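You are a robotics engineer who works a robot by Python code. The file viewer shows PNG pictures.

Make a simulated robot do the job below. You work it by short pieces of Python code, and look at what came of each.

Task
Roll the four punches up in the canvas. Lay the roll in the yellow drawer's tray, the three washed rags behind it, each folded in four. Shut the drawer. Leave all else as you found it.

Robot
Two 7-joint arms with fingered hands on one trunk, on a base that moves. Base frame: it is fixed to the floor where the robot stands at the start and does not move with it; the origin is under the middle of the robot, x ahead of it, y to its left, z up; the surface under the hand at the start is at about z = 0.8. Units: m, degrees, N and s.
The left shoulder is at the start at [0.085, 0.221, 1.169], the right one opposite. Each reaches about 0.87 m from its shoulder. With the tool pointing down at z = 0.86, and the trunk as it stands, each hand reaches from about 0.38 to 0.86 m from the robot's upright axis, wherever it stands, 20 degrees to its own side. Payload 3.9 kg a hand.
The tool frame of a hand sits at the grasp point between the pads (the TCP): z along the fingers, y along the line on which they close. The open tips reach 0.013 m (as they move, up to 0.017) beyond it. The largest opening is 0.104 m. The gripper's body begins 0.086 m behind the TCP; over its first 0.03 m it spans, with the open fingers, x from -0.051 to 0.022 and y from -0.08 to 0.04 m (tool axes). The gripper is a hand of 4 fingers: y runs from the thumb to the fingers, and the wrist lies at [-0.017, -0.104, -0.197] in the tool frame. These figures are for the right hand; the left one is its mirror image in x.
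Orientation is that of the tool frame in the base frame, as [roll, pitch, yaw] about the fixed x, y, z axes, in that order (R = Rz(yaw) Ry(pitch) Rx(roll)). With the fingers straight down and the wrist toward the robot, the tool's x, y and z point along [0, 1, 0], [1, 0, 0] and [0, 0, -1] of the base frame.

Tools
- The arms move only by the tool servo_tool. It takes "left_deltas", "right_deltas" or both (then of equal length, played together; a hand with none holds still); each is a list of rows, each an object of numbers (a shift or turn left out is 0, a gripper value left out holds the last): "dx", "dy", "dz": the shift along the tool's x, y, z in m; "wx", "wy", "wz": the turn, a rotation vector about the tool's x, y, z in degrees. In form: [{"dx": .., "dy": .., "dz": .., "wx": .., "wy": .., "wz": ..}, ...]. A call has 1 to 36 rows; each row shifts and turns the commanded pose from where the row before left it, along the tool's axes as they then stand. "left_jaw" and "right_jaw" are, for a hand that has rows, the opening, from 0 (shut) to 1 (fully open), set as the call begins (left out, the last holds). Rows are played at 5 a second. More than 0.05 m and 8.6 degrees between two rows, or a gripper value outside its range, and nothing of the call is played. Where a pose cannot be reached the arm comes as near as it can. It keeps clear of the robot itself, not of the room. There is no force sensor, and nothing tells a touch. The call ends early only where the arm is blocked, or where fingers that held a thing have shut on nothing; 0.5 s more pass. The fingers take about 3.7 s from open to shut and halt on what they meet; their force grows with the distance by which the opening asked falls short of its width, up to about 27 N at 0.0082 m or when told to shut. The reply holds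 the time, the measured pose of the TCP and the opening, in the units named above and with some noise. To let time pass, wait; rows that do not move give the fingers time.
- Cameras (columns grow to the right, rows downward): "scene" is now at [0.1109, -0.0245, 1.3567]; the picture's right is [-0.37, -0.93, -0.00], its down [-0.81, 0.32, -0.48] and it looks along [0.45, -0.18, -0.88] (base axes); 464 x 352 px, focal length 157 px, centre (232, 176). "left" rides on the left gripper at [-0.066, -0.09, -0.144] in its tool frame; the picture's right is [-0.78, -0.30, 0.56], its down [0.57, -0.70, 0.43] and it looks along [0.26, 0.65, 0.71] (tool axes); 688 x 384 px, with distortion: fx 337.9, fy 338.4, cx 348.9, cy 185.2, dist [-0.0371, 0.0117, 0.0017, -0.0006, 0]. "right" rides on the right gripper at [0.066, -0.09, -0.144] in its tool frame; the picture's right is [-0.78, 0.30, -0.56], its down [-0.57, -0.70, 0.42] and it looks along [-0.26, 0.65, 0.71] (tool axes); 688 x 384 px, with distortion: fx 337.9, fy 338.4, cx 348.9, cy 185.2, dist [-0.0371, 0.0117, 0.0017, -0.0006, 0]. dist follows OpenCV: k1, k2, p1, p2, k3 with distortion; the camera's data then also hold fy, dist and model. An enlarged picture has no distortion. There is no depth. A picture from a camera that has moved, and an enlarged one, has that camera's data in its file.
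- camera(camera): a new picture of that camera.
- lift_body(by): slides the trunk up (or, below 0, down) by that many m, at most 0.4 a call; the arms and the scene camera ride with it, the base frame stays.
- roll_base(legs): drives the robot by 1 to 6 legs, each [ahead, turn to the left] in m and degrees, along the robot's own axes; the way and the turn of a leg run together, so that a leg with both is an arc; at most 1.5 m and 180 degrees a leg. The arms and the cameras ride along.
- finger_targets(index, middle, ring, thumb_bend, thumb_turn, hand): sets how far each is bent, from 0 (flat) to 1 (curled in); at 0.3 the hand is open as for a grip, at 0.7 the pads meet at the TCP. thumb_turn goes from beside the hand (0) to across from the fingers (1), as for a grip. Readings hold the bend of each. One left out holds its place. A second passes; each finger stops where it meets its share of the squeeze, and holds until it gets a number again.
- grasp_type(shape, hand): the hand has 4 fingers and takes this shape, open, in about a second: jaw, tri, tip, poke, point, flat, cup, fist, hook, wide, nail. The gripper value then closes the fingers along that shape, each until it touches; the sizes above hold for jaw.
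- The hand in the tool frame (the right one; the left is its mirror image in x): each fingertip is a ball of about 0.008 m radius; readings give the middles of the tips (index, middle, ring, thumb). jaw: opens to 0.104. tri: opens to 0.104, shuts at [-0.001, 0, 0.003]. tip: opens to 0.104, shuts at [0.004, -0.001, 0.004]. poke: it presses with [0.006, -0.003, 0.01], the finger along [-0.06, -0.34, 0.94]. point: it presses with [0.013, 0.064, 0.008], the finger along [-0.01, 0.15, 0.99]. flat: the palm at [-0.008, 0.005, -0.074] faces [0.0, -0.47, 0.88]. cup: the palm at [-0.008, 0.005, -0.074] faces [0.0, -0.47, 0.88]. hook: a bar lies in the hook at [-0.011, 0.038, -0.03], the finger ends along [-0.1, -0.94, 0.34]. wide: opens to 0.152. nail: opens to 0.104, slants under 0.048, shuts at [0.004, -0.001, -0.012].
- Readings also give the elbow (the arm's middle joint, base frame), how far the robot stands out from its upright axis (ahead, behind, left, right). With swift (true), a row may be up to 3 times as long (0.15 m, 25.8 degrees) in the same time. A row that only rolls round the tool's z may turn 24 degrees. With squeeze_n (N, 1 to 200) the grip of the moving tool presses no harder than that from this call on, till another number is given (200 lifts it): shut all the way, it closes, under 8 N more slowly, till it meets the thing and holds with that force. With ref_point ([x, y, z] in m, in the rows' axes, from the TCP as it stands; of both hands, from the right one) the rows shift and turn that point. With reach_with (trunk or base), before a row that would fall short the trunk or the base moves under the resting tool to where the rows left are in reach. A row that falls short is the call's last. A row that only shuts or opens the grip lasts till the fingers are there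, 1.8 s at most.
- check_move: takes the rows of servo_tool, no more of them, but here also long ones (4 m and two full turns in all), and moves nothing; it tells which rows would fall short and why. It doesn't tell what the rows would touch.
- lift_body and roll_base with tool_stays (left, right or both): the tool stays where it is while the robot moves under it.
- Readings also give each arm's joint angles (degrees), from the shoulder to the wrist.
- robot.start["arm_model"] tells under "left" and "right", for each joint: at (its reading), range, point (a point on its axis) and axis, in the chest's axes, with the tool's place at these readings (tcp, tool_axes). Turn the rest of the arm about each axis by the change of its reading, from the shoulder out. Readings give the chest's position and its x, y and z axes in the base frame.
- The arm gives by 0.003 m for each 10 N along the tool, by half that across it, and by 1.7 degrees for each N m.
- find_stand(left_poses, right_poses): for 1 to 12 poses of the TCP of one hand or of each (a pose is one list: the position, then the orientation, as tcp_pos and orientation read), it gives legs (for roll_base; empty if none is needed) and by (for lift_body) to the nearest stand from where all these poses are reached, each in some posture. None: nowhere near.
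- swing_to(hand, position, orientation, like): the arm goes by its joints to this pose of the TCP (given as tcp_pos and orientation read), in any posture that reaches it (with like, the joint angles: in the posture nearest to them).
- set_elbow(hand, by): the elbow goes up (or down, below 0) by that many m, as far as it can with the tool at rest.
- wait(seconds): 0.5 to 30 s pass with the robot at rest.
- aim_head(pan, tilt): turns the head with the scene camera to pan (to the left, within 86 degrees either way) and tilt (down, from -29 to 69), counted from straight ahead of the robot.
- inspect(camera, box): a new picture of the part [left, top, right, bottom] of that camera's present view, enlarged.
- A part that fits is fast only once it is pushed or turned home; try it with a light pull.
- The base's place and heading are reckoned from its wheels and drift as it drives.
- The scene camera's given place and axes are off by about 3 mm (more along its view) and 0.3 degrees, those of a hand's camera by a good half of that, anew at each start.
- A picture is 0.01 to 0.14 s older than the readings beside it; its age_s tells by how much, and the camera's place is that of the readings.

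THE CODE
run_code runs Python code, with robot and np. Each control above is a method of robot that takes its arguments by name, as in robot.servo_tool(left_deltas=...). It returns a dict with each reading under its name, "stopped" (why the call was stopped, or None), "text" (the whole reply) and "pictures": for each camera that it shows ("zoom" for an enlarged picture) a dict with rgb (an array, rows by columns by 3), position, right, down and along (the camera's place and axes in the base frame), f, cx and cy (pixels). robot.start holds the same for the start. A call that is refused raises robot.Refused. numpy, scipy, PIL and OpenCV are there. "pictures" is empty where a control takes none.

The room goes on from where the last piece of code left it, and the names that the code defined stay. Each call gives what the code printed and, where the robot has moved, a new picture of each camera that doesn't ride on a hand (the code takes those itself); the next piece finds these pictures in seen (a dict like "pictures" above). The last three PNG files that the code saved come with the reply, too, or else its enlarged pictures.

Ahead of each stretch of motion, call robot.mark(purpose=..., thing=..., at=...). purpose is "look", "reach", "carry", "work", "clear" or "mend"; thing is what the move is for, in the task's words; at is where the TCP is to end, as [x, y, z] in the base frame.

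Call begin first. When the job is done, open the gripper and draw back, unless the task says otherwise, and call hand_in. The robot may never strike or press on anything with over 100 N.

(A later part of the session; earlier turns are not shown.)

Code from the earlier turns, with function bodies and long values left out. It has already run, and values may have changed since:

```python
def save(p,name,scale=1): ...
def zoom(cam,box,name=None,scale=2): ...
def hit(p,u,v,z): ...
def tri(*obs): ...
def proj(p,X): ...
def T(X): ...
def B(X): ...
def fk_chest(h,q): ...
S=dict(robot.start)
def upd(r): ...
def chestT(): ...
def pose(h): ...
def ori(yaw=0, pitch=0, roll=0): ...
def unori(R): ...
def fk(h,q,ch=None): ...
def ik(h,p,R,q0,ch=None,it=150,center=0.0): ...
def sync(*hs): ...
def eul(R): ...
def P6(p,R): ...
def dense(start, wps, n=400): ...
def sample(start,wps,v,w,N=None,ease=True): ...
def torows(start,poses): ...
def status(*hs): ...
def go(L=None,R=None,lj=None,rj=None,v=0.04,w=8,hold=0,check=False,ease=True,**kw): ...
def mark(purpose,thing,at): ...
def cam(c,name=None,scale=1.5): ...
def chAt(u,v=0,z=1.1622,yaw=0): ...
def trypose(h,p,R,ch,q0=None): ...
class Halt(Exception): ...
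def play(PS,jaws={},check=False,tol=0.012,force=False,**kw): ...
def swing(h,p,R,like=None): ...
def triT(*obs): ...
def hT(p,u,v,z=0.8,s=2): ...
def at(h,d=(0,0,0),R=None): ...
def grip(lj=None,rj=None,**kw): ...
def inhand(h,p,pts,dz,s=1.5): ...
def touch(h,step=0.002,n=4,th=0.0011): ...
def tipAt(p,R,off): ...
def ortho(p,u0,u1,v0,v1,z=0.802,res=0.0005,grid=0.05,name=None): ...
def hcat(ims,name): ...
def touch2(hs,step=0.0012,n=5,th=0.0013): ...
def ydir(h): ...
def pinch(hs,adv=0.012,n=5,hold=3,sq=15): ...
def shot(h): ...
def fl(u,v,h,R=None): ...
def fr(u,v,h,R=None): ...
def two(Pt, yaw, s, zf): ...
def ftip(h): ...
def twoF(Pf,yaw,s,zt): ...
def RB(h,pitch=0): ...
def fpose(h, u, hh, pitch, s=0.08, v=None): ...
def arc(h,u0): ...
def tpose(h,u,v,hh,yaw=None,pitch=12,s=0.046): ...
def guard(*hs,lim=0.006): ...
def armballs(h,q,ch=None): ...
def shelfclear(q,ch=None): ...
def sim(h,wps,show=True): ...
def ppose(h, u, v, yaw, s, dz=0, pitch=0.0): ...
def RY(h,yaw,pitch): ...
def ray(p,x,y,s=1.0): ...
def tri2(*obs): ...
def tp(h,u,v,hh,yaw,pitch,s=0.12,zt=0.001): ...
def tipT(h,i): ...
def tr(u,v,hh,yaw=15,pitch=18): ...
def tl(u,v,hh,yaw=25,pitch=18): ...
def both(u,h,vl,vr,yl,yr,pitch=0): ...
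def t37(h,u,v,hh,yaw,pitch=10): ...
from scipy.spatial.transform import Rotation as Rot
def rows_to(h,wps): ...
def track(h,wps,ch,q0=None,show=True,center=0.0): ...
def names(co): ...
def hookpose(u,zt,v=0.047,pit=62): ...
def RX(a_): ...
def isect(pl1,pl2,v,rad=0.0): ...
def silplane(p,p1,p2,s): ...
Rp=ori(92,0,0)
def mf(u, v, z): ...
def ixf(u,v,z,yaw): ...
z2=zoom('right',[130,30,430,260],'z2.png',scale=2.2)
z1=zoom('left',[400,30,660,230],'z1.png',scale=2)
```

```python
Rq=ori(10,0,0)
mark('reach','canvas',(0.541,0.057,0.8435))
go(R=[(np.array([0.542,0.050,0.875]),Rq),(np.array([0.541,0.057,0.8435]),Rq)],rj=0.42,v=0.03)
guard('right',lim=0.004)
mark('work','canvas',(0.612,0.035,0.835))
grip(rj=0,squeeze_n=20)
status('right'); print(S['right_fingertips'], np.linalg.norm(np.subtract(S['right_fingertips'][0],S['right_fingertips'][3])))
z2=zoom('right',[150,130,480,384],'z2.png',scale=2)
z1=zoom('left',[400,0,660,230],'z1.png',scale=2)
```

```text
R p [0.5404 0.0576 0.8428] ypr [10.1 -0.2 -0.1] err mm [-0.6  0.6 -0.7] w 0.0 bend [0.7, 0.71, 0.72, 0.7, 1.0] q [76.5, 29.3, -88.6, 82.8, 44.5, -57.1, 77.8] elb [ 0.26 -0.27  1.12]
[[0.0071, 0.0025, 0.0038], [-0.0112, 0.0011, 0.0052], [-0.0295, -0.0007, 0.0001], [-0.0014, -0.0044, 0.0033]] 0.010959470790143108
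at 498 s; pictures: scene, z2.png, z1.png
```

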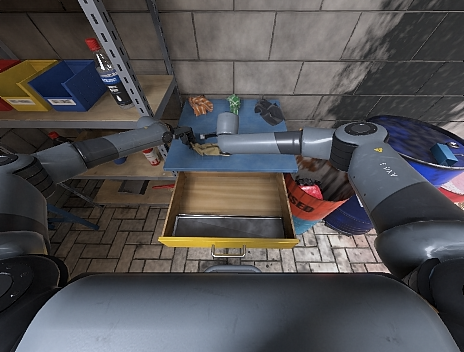

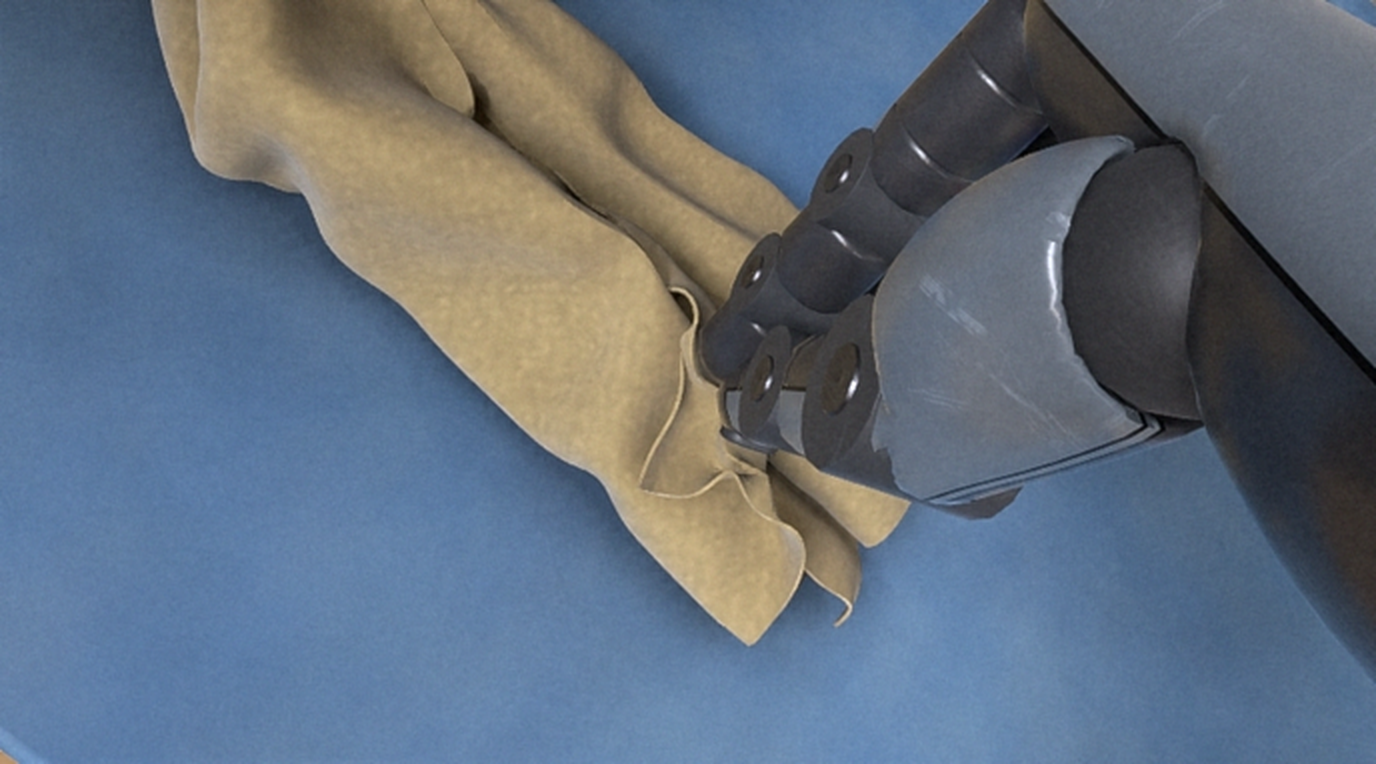

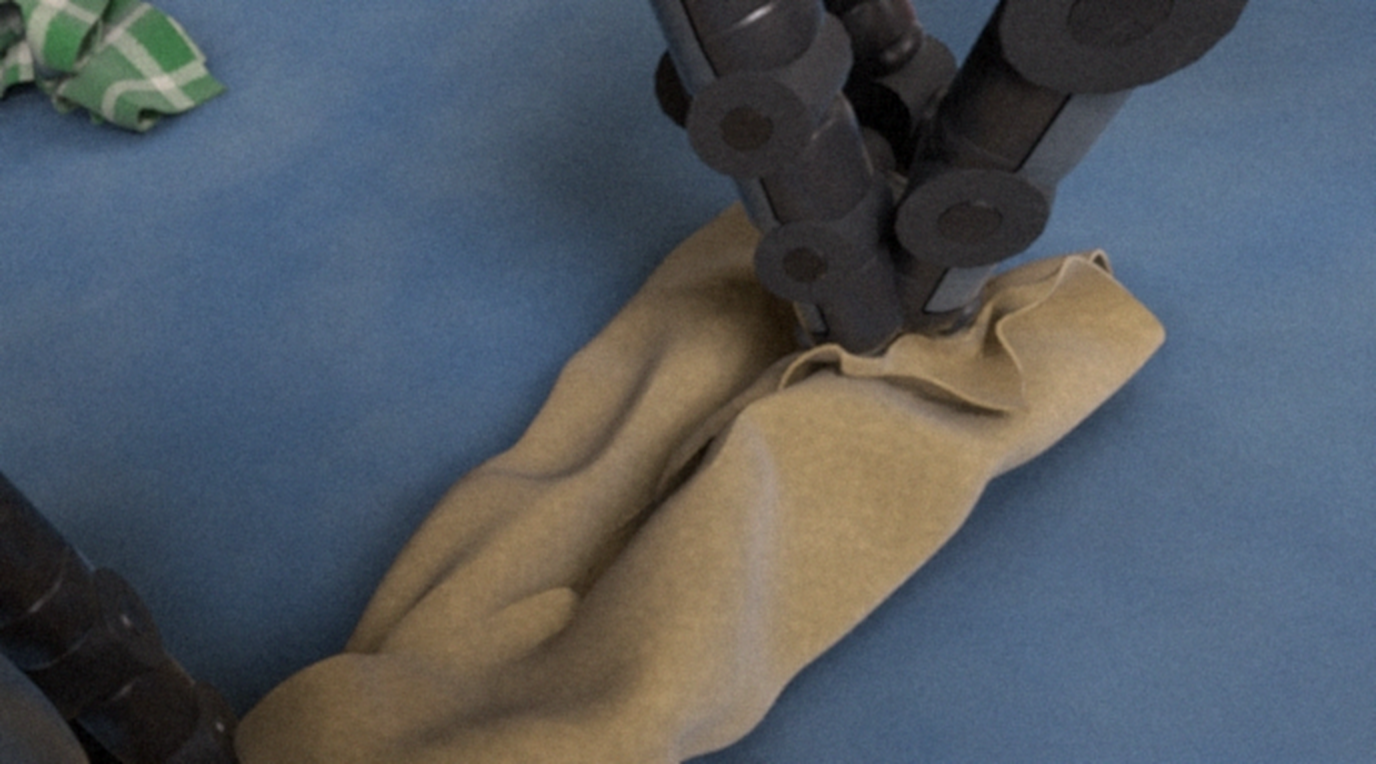

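```python
mark('mend','canvas',(0.557,0.062,0.8325))
go(R=(np.array([0.534,0.057,0.850]),Rq),rj=0.42,v=0.005,hold=4)
go(R=(np.array([0.534,0.057,0.8325]),Rq),v=0.012)
guard('right',lim=0.004)
z2=zoom('right',[150,130,480,384],'z0.png',scale=2)
pinch(['right'],adv=0.023,n=7,hold=3,sq=20)
status('right'); print(S['right_fingertips'], np.linalg.norm(np.subtract(S['right_fingertips'][0],S['right_fingertips'][3])))
z2=zoom('right',[150,130,480,384],'z2.png',scale=2)
z1=zoom('left',[400,0,660,230],'z1.png',scale=2)
```

```text
R p [0.5563 0.062  0.8319] ypr [10.1 -0.2 -0.1] err mm [-0.4  1.  -0.6] w 0.0 bend [0.7, 0.71, 0.72, 0.7, 1.0] q [76.6, 26.0, -89.4, 76.6, 45.9, -54.5, 75.9] elb [ 0.26 -0.25  1.11]
[[0.0068, 0.0029, 0.0039], [-0.011, 0.0036, 0.0057], [-0.0282, -0.0002, -0.0007], [-0.001, -0.0093, 0.0041]] 0.01448171260590404
at 502 s; pictures: scene, z0.png, z2.png, z1.png
```

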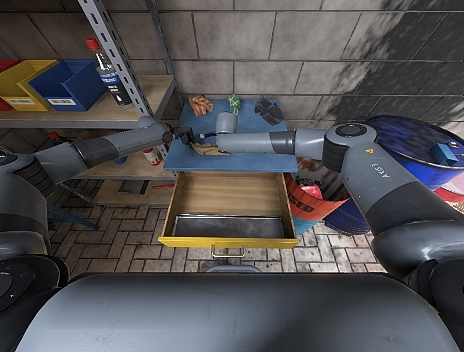

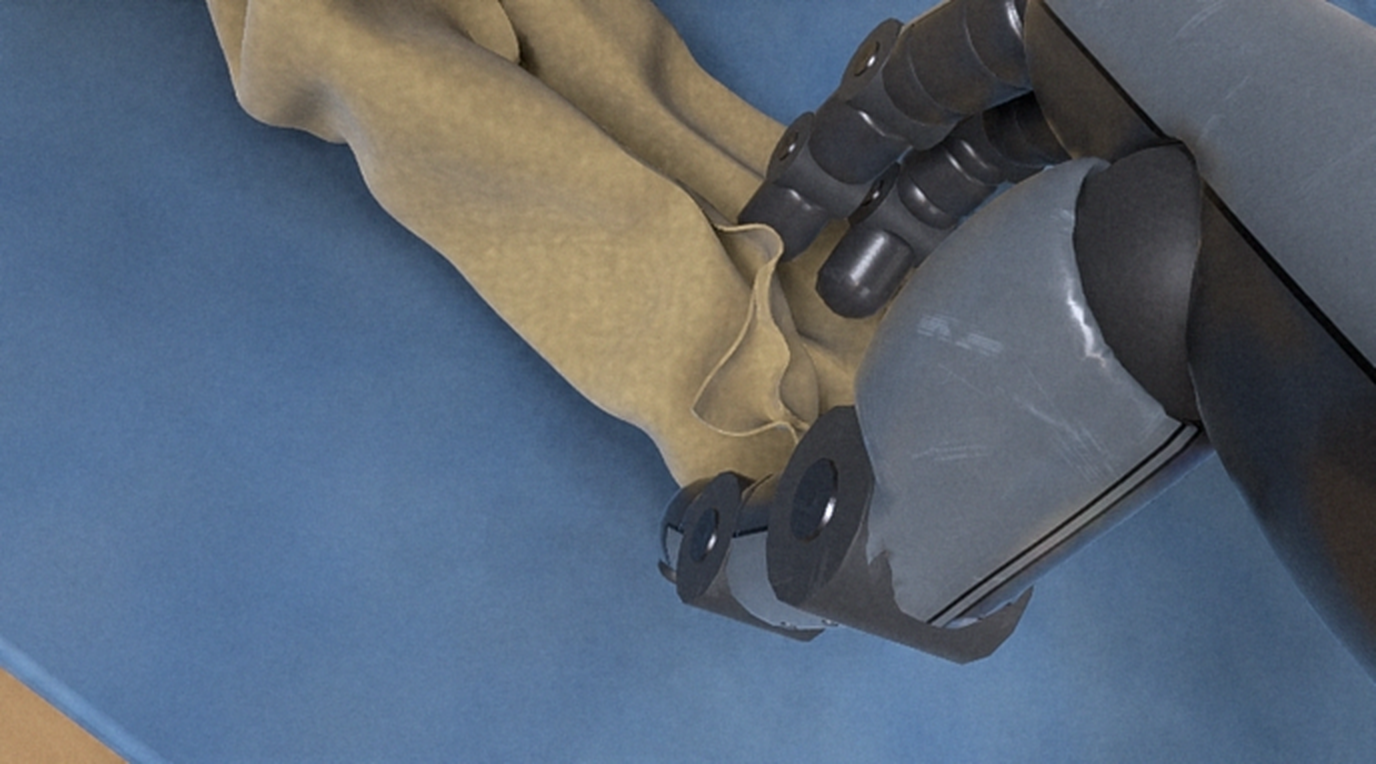

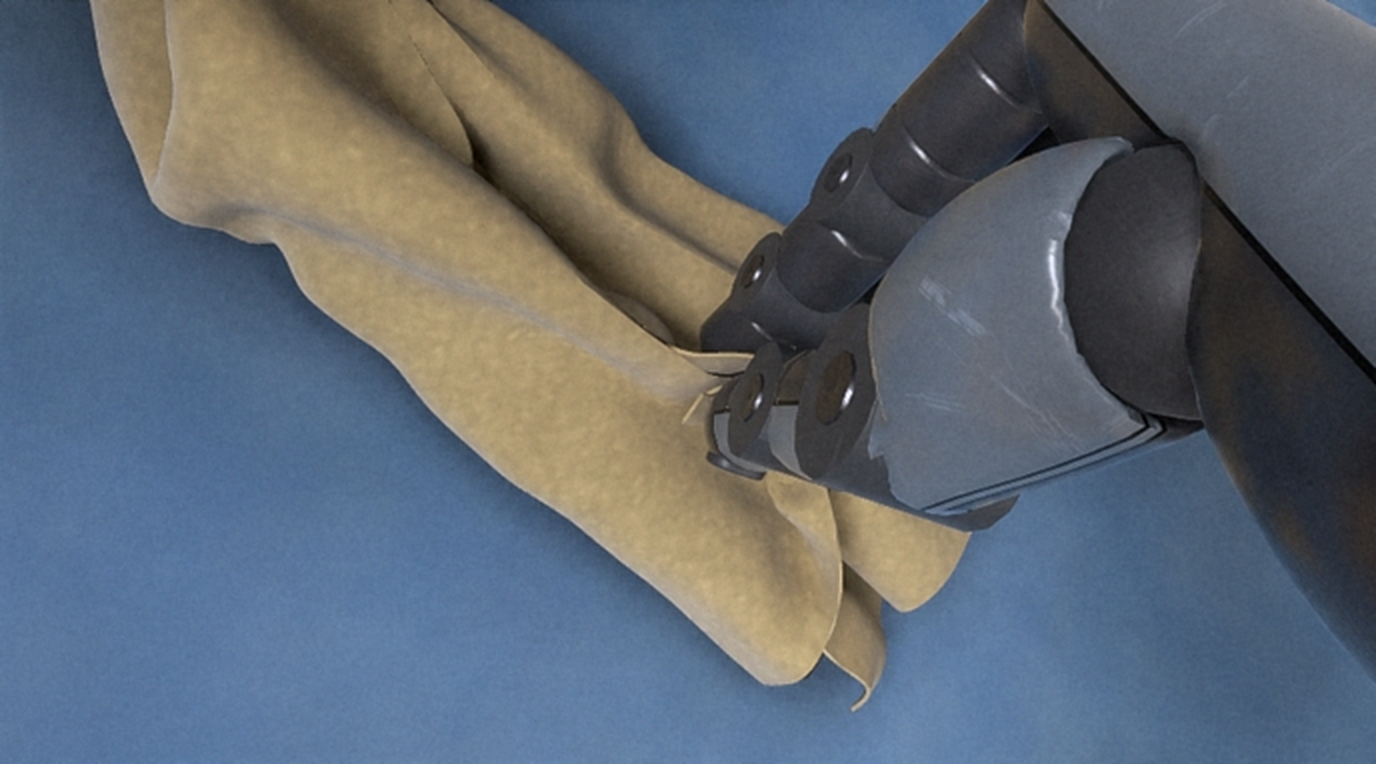

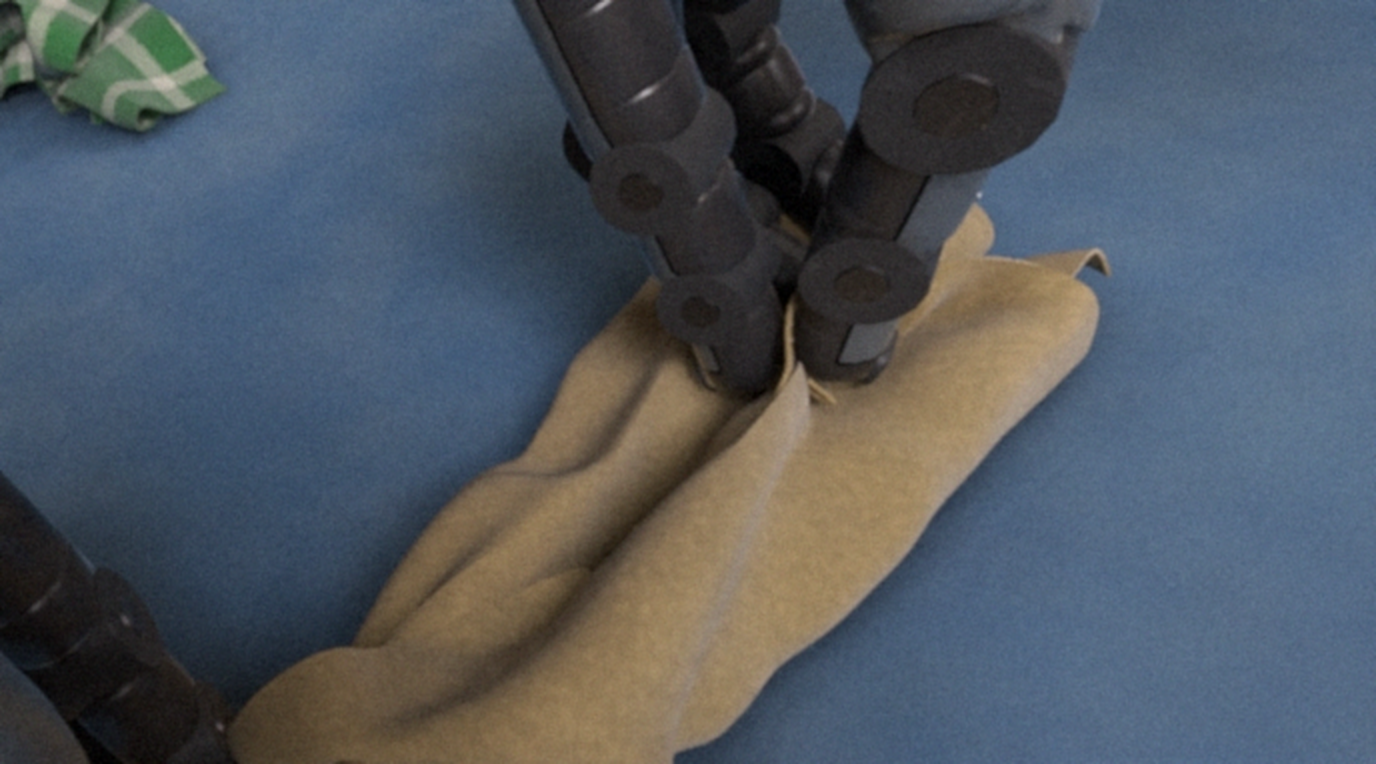

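```python
mark('work','canvas',(0.600,0.044,0.834))
go(R=[(np.array([0.575,0.052,0.837]),Rq),(np.array([0.600,0.044,0.834]),Rq)],v=0.008)
status(); print(np.linalg.norm(np.subtract(S['right_fingertips'][0],S['right_fingertips'][3])))
z2=zoom('right',[80,100,480,384],'z2.png',scale=2)
z1=zoom('left',[360,0,660,290],'z1.png',scale=2)
z3=zoom('scene',[190,130,250,165],'z3.png',scale=2)
```

```text
L p [0.564  0.2006 0.8276] ypr [-21.3   5.8 -15. ] err mm [ 0.   0.6 -0.4] w 0.0 bend [0.7, 0.7, 0.72, 0.7, 1.0] q [58.6, 61.5, -73.7, 86.8, 83.8, -26.6, 18.7] elb [0.16 0.43 1.12]
R p [0.5997 0.0454 0.8335] ypr [10.1 -0.3  0. ] err mm [-0.3  1.4 -0.5] w 0.0 bend [0.7, 0.71, 0.72, 0.7, 1.0] q [77.2, 22.5, -88.1, 64.7, 51.5, -50.0, 66.8] elb [ 0.26 -0.23  1.11]
0.01448171260590404
at 504 s; pictures: scene, z2.png, z1.png, z3.png
```

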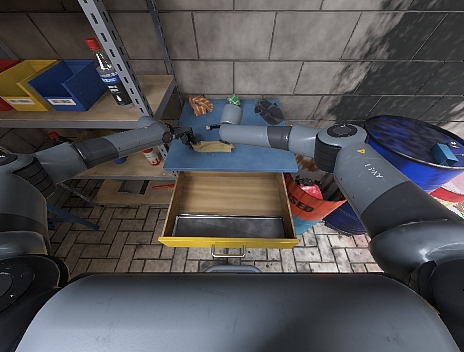

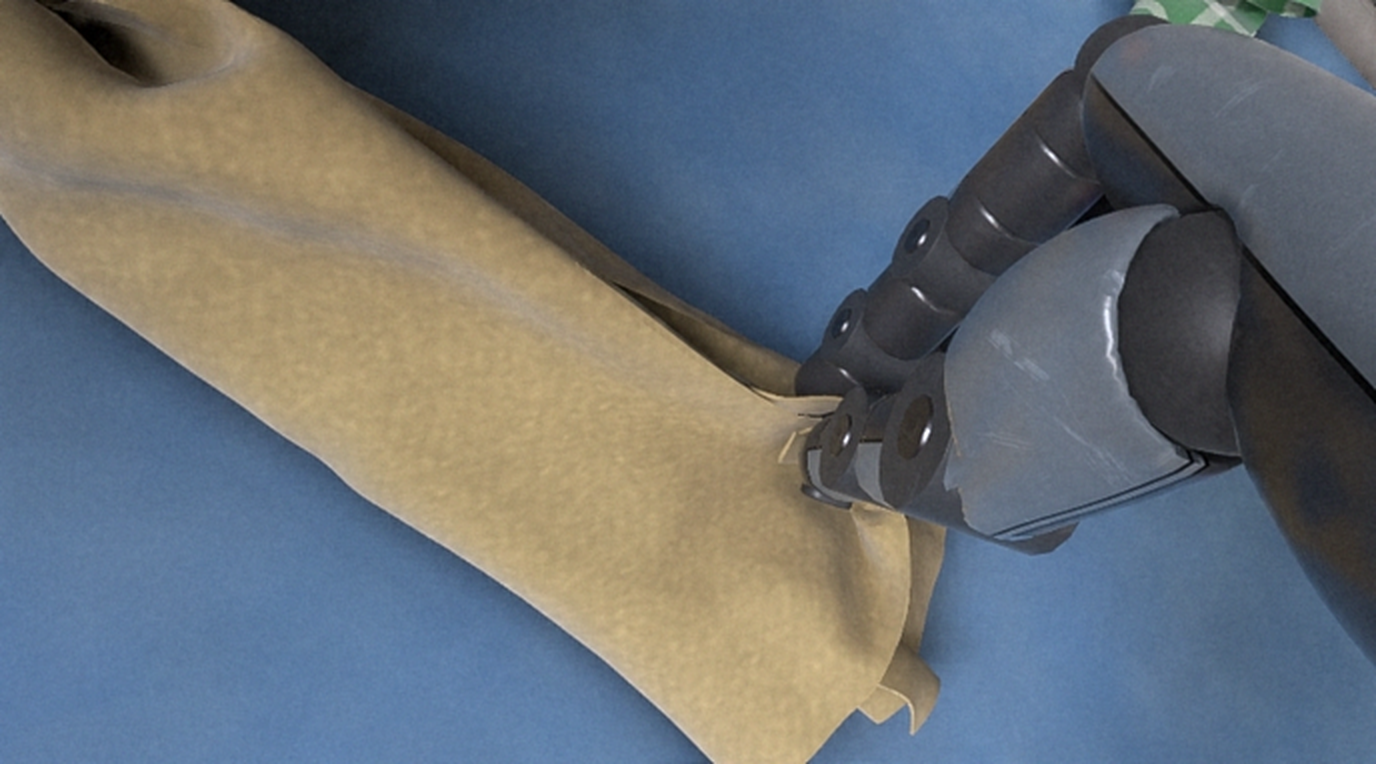

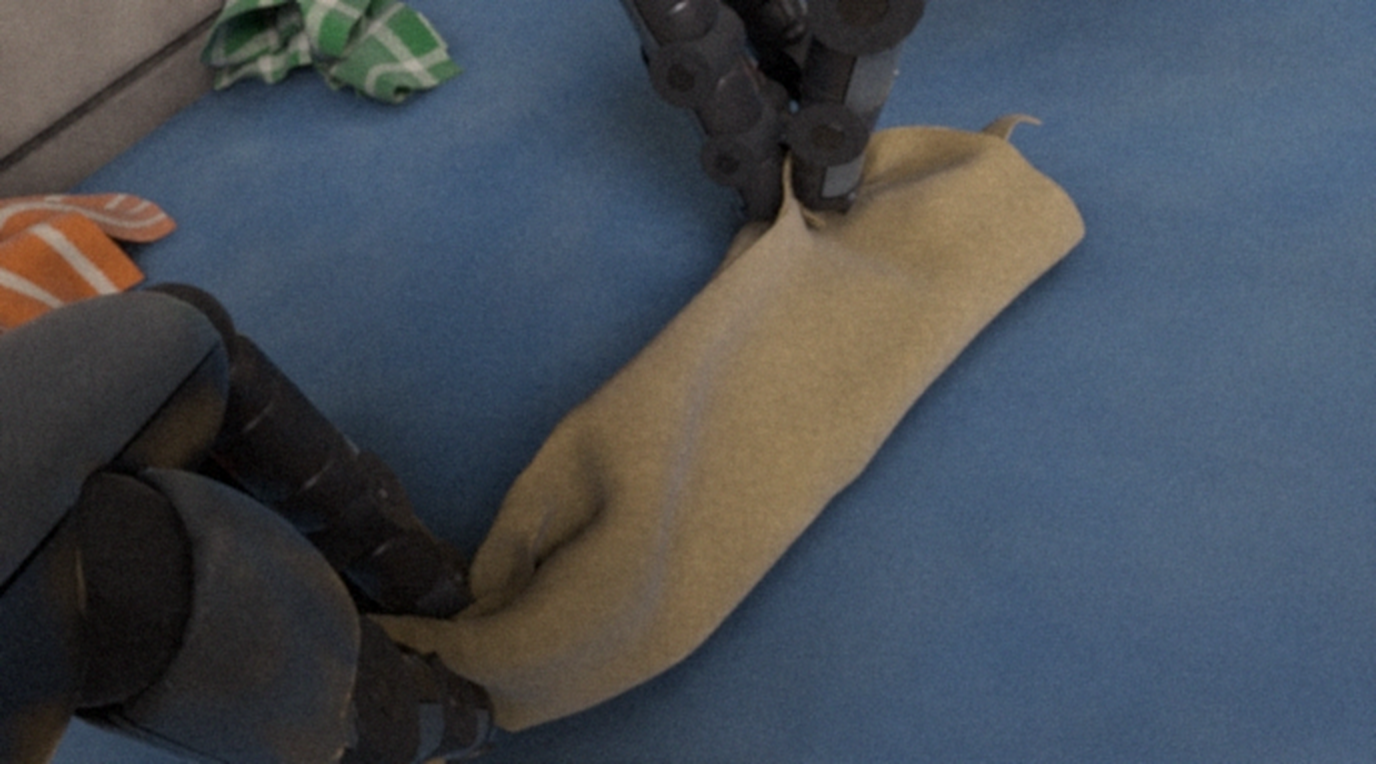

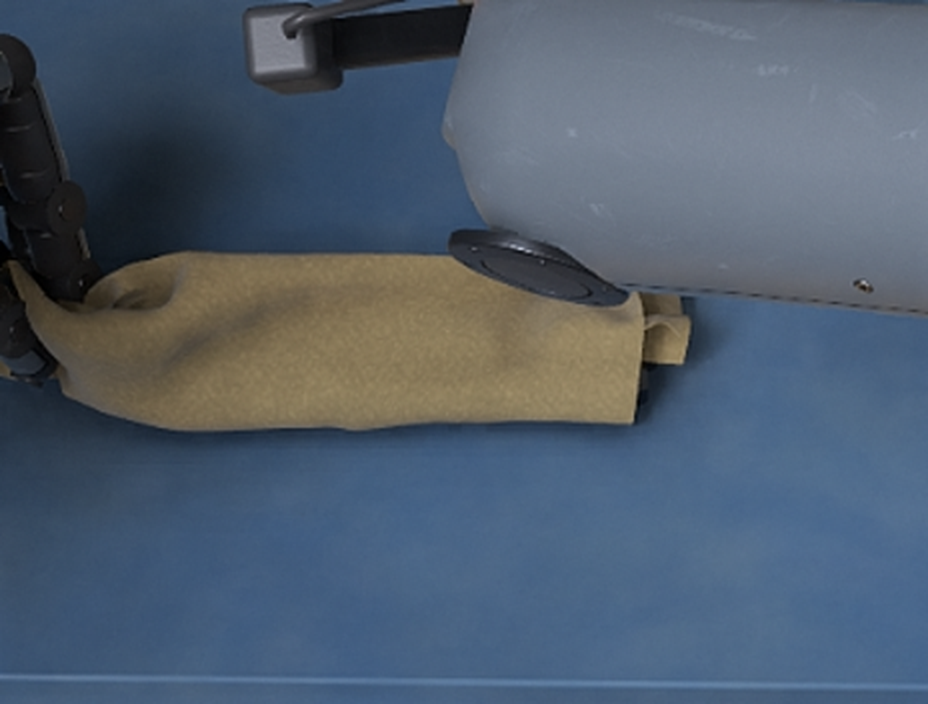

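```python
mark('work','canvas',(0.617,0.036,0.822))
go(R=[(np.array([0.610,0.039,0.832]),Rq),(np.array([0.617,0.036,0.822]),Rq)],L=at('left',(0.006,0,0)),v=0.008)
status()
z3=zoom('scene',[190,130,250,165],'z0.png',scale=2)
grip(rj=0.2)
mark('reach','canvas roll',(0.57,-0.03,0.875))
go(R=[(np.array([0.624,0.034,0.850]),ori(15,0,0)),(np.array([0.60,0.005,0.872]),ori(45,4,0)),(np.array([0.572,-0.035,0.872]),ori(85,10,0))],rj=0.5,v=0.03)
status()
z2=zoom('right',[200,10,460,280],'z2.png',scale=2.2)
z1=zoom('left',[400,0,660,260],'z1.png',scale=2)
z3=zoom('scene',[190,130,250,165],'z3.png',scale=2)
```

```text
L p [0.5692 0.2004 0.8282] ypr [-21.3   5.9 -15. ] err mm [-0.8  0.4  0.2] w 0.0 bend [0.7, 0.7, 0.72, 0.7, 1.0] q [58.9, 60.4, -73.3, 85.1, 85.2, -27.1, 17.1] elb [0.17 0.42 1.11]
R p [0.6165 0.037  0.8229] ypr [10.2 -0.2 -0. ] err mm [-0.5  1.   0.9] w 0.0 bend [0.7, 0.71, 0.72, 0.7, 1.0] q [76.5, 19.5, -88.0, 57.4, 53.7, -47.1, 62.4] elb [ 0.26 -0.22  1.1 ]
L p [0.5698 0.2003 0.8277] ypr [-21.3   5.8 -15. ] err mm [-0.2  0.3 -0.3] w 0.0 bend [0.7, 0.7, 0.72, 0.7, 1.0] q [58.8, 60.3, -73.3, 84.9, 85.1, -27.0, 17.0] elb [0.17 0.42 1.11]
R p [ 0.572  -0.0343  0.8711] ypr [85.  10.1  0.2] err mm [-0.   0.7 -0.9] w 0.0516 bend [0.5, 0.5, 0.5, 0.5, 1.0] q [69.9, 31.4, -58.5, 51.7, 114.7, -63.2, -64.6] elb [ 0.25 -0.28  1.11]
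at 510 s; pictures: scene, z2.png, z1.png, z3.png
```

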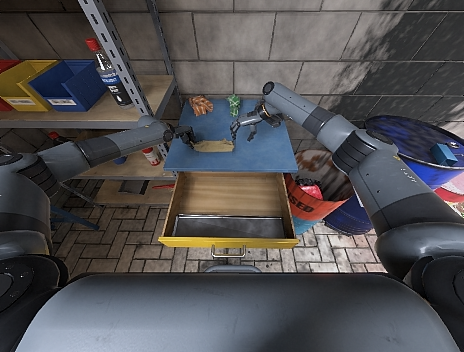

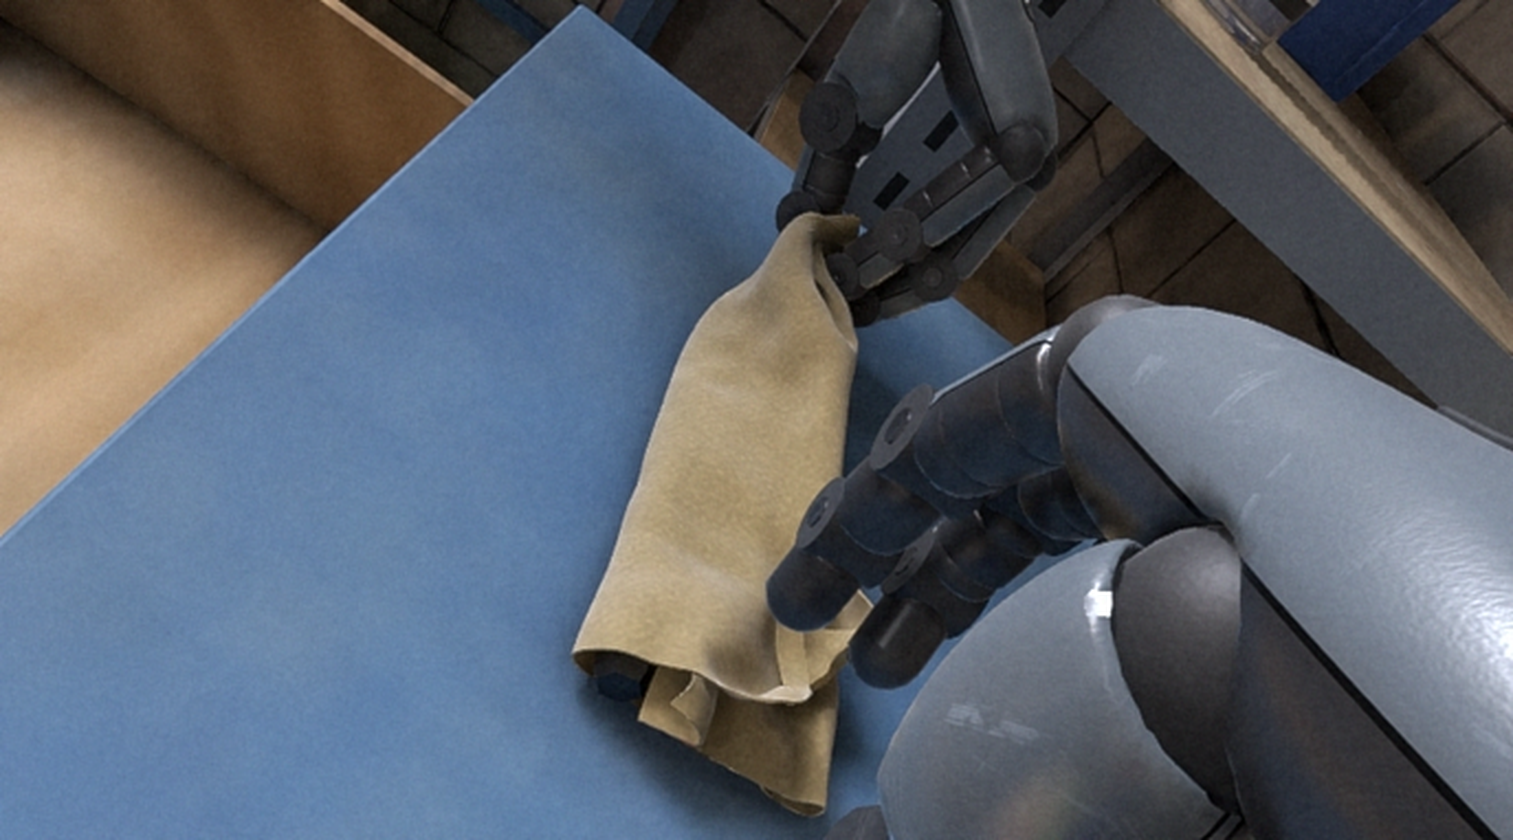

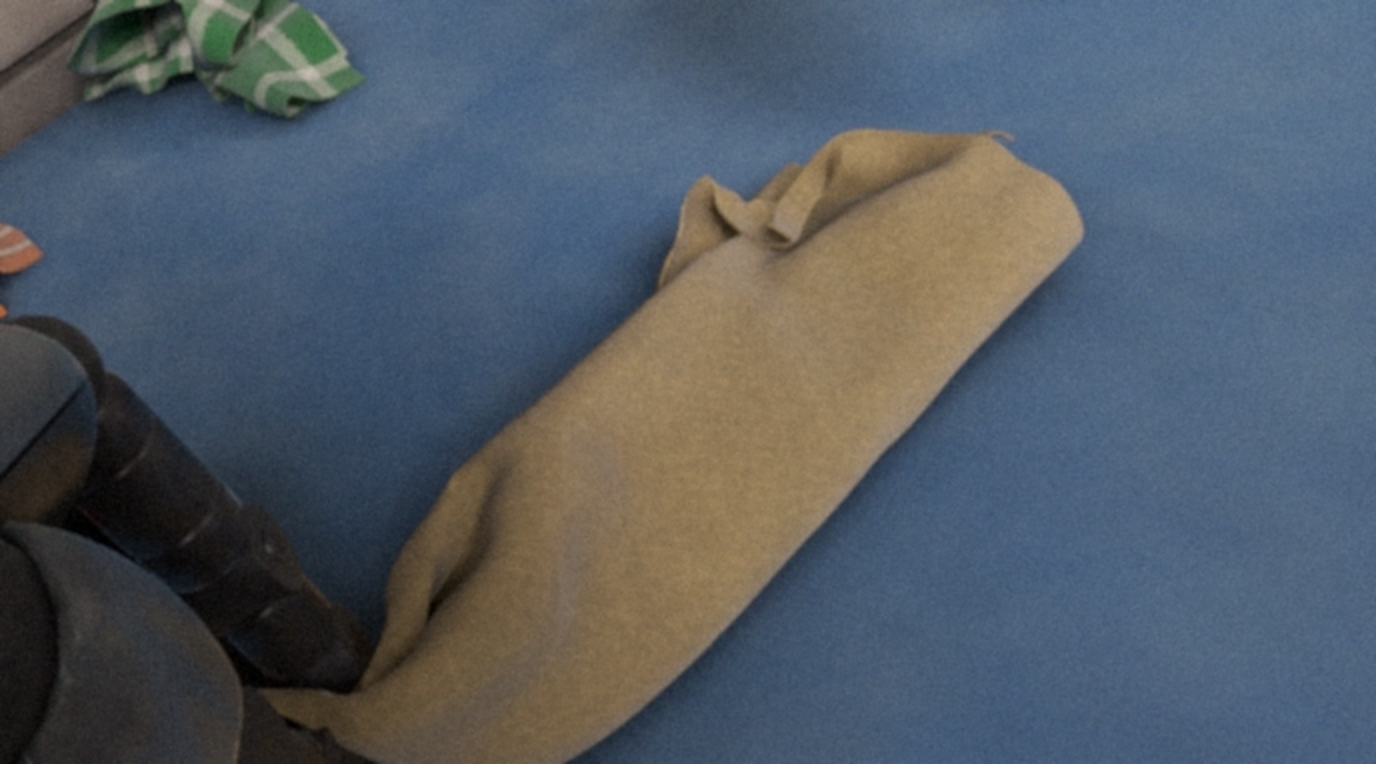

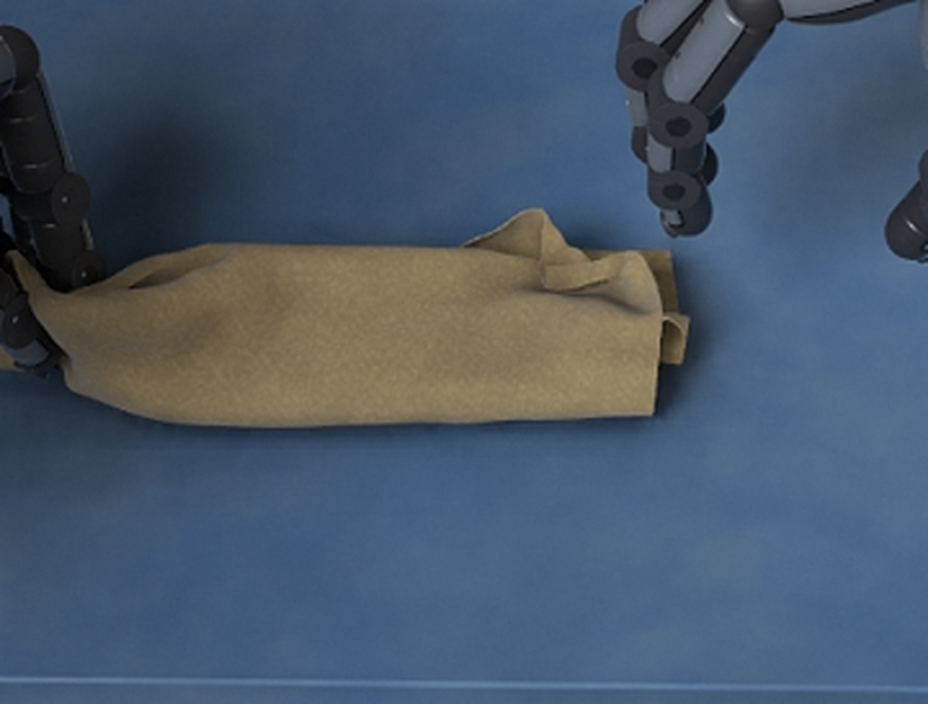

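```python
print('outer near corner',tri2((z2,573,655,2.2),(z1,1083,232,2)), tri2((z2,573,655,2.2),(z3,654,412,2)))
print('outer rim mid',tri2((z2,718,685,2.2),(z1,988,138,2)))
print('outer rim far',tri2((z2,805,698,2.2),(z1,850,132,2)))
print('hem',tri2((z2,672,703,2.2),(z1,1013,140,2)))
print('inner near',tri2((z2,640,718,2.2),(z3,684,362,2)))
print('inner far',tri2((z2,824,810,2.2),(z3,671,252,2)))
print('corner',tri2((z2,862,590,2.2),(z1,708,178,2)))
print('head1',np.round(hT(z2,620,672,0.8145,2.2),4))
z4=zoom('right',[280,170,400,270],'z4.png',scale=2.2)
```

```text
outer near corner (array([0.543 , 0.0086, 0.8127]), np.float64(0.1)) (array([0.5411, 0.0078, 0.8092]), np.float64(3.6))
outer rim mid (array([0.5686, 0.0053, 0.8303]), np.float64(2.8))
outer rim far (array([0.5925, 0.0144, 0.8325]), np.float64(0.5))
hem (array([ 0.5639, -0.0004,  0.8257]), np.float64(0.3))
inner near (array([ 0.5597, -0.0016,  0.8128]), np.float64(3.7))
inner far (array([0.6126, 0.0024, 0.8109]), np.float64(3.8))
corner (array([0.601 , 0.0509, 0.8409]), np.float64(1.4))
head1 [0.5543 0.0094 0.8145]
at 510 s; pictures: z4.png
```

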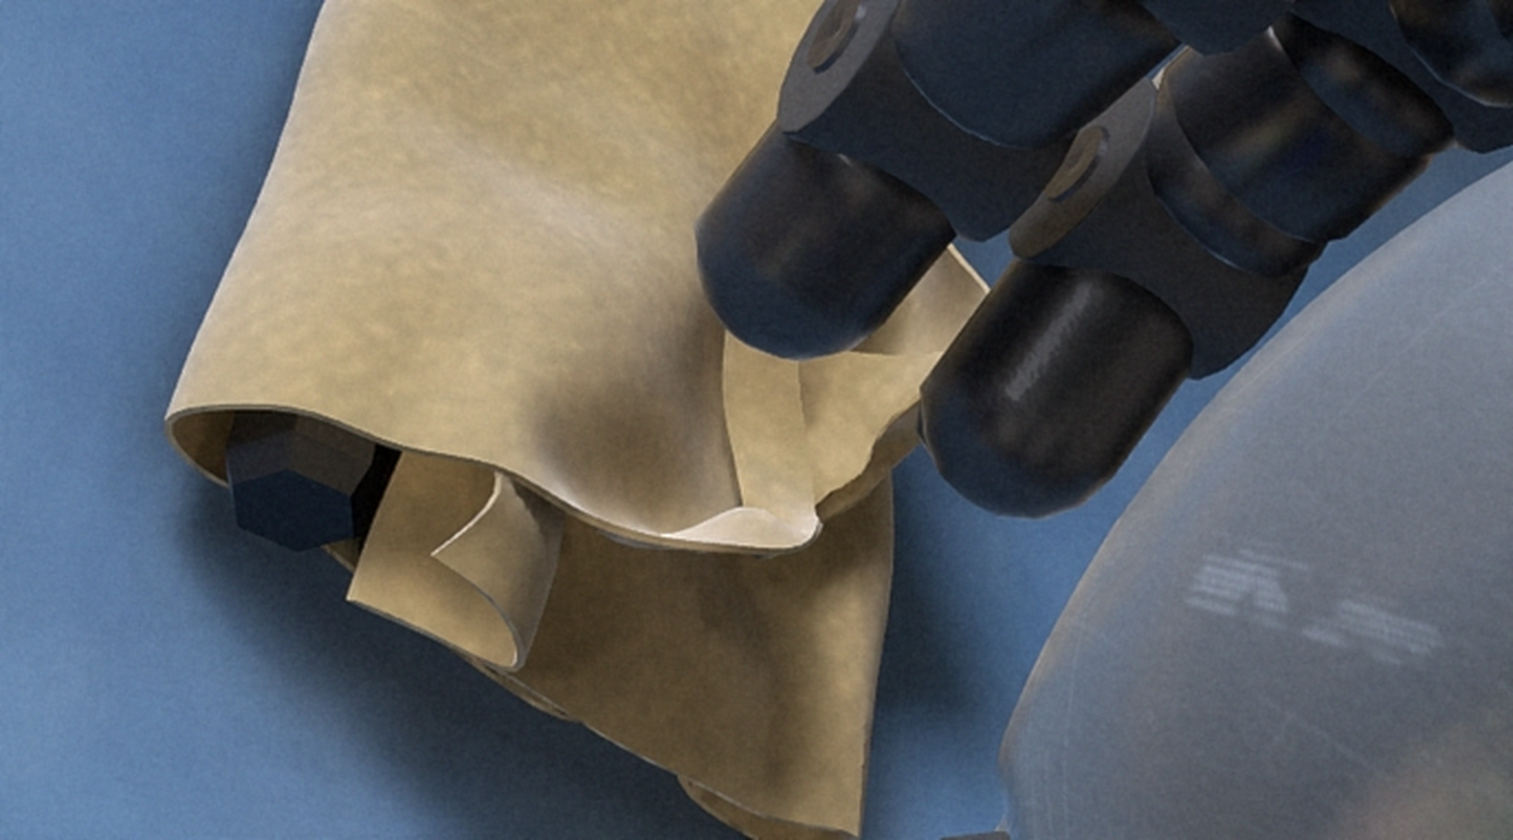

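```python
Rr_=ori(88,14,0)
def thp(u,v,z,R,y=-0.0355,zt=0.004): return (np.array([u,v,z])-R@np.array([0.0,y,zt]),R)
print(S['right_fingertips'])
p0=thp(0.584,-0.015,0.8125,Rr_)
mark('reach','canvas roll',p0[0])
go(R=[(p0[0]+np.array([0,-0.004,0.025]),Rr_),p0],v=0.015)
status('right')
for i in range(4): print(i,np.round(tipT('right',i),4))
z2=zoom('right',[220,100,460,384],'z2.png',scale=2.0)
z1=zoom('left',[400,0,660,260],'z1.png',scale=2)
z3=zoom('scene',[205,132,255,162],'z3.png',scale=2)
```

```text
[[0.0097, 0.0326, 0.004], [-0.0111, 0.034, 0.0045], [-0.0315, 0.0327, 0.0011], [0.0002, -0.0352, 0.0034]]
Traceback (most recent call last):
  File "code189", line 6, in <module>
    go(R=[(p0[0]+np.array([0,-0.004,0.025]),Rr_),p0],v=0.015)
    ~~^^^^^^^^^^^^^^^^^^^^^^^^^^^^^^^^^^^^^^^^^^^^^^^^^^^^^^^
  File "code7", line 59, in go
    return play(PS,{'left':lj,'right':rj},check,**kw)
  File "code10", line 11, in play
    if 'every row is in reach' not in c and not force: raise Halt(c['text'])
                                                       ^^^^^^^^^^^^^^^^^^^^^
Halt: right hand would fall short: row 5, 6 (row 5: the arm is stretched; short by 0.012 m and 1.0 degrees; the last pose is in reach with the trunk moved by -0.05 m; with reach_with the robot looks for a place from which the rows are in reach)
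right fingertips at the last pose, as now bent (base frame): [[0.55, -0.179, 0.829], [0.57, -0.187, 0.829], [0.588, -0.198, 0.831], [0.531, -0.243, 0.813]]
at 510 s; pictures: scene
```

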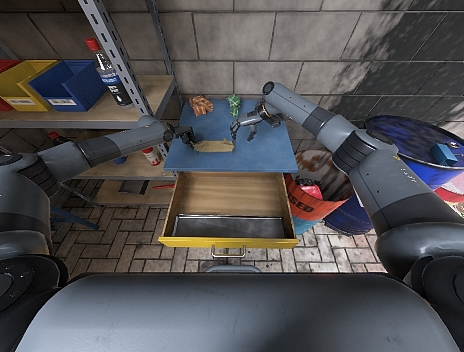

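```python
Rr_=Rot.from_euler('y',-10,degrees=True).as_matrix()@ori(82,14,0)
p0=thp(0.581,-0.015,0.8125,Rr_)
y_=Rr_[:,1]
print(p0[0],y_)
go(R=[(p0[0]+np.array([0,-0.004,0.025]),Rr_),p0,(p0[0]+y_*0.03,Rr_)],v=0.015,check=True)
sim('right',[(p0[0]+np.array([0,-0.004,0.025]),Rr_),p0,(p0[0]+y_*0.03,Rr_)])
for t in S['right_fingertips']: print(np.round(p0[0]+Rr_@np.array(t),4))
```

```text
[0.5834 0.0182 0.8256] [0.091  0.9609 0.2617]
9 rows: ok
right min shelf clearance 0.000 max err 0.000 q [ 67.  24. -60.  53. 110. -45. -67.] elb [ 0.25 -0.26  1.08] wr [ 0.55 -0.1   1.  ]
[0.5777 0.0518 0.8287]
[0.5982 0.0504 0.8321]
[0.6173 0.0455 0.8385]
[ 0.5807 -0.0148  0.8131]
at 510 s; pictures: scene
```

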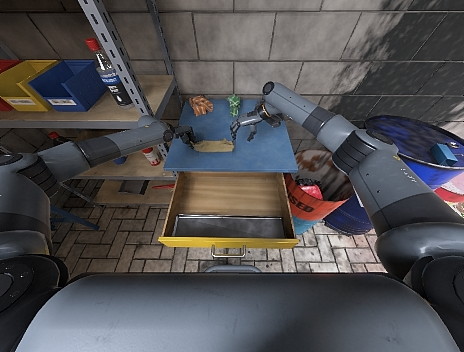

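```python
Rr_=Rot.from_euler('y',-10,degrees=True).as_matrix()@ori(82,11.5,0)
p0=thp(0.581,-0.015,0.8125,Rr_)
mark('reach','canvas roll',p0[0])
go(R=[(p0[0]+np.array([0,-0.004,0.025]),Rr_),p0],v=0.015)
status('right')
for i in range(4): print(i,np.round(tipT('right',i),4))
z2=zoom('right',[220,100,460,384],'z2.png',scale=2.0)
z1=zoom('left',[400,0,660,260],'z1.png',scale=2)
z3=zoom('scene',[205,132,255,162],'z3.png',scale=2)
```

```text
R p [0.584  0.0199 0.8235] ypr [84.4 12.8 -9.8] err mm [ 0.2  1.3 -0.7] w 0.0516 bend [0.5, 0.5, 0.5, 0.5, 1.0] q [65.9, 27.1, -61.6, 55.1, 109.5, -46.2, -66.2] elb [ 0.24 -0.27  1.08]
0 [0.5784 0.0537 0.8253]
1 [0.5989 0.0523 0.8286]
2 [0.6181 0.0476 0.8349]
3 [ 0.581  -0.0135  0.8124]
at 511 s; pictures: scene, z2.png, z1.png, z3.png
```

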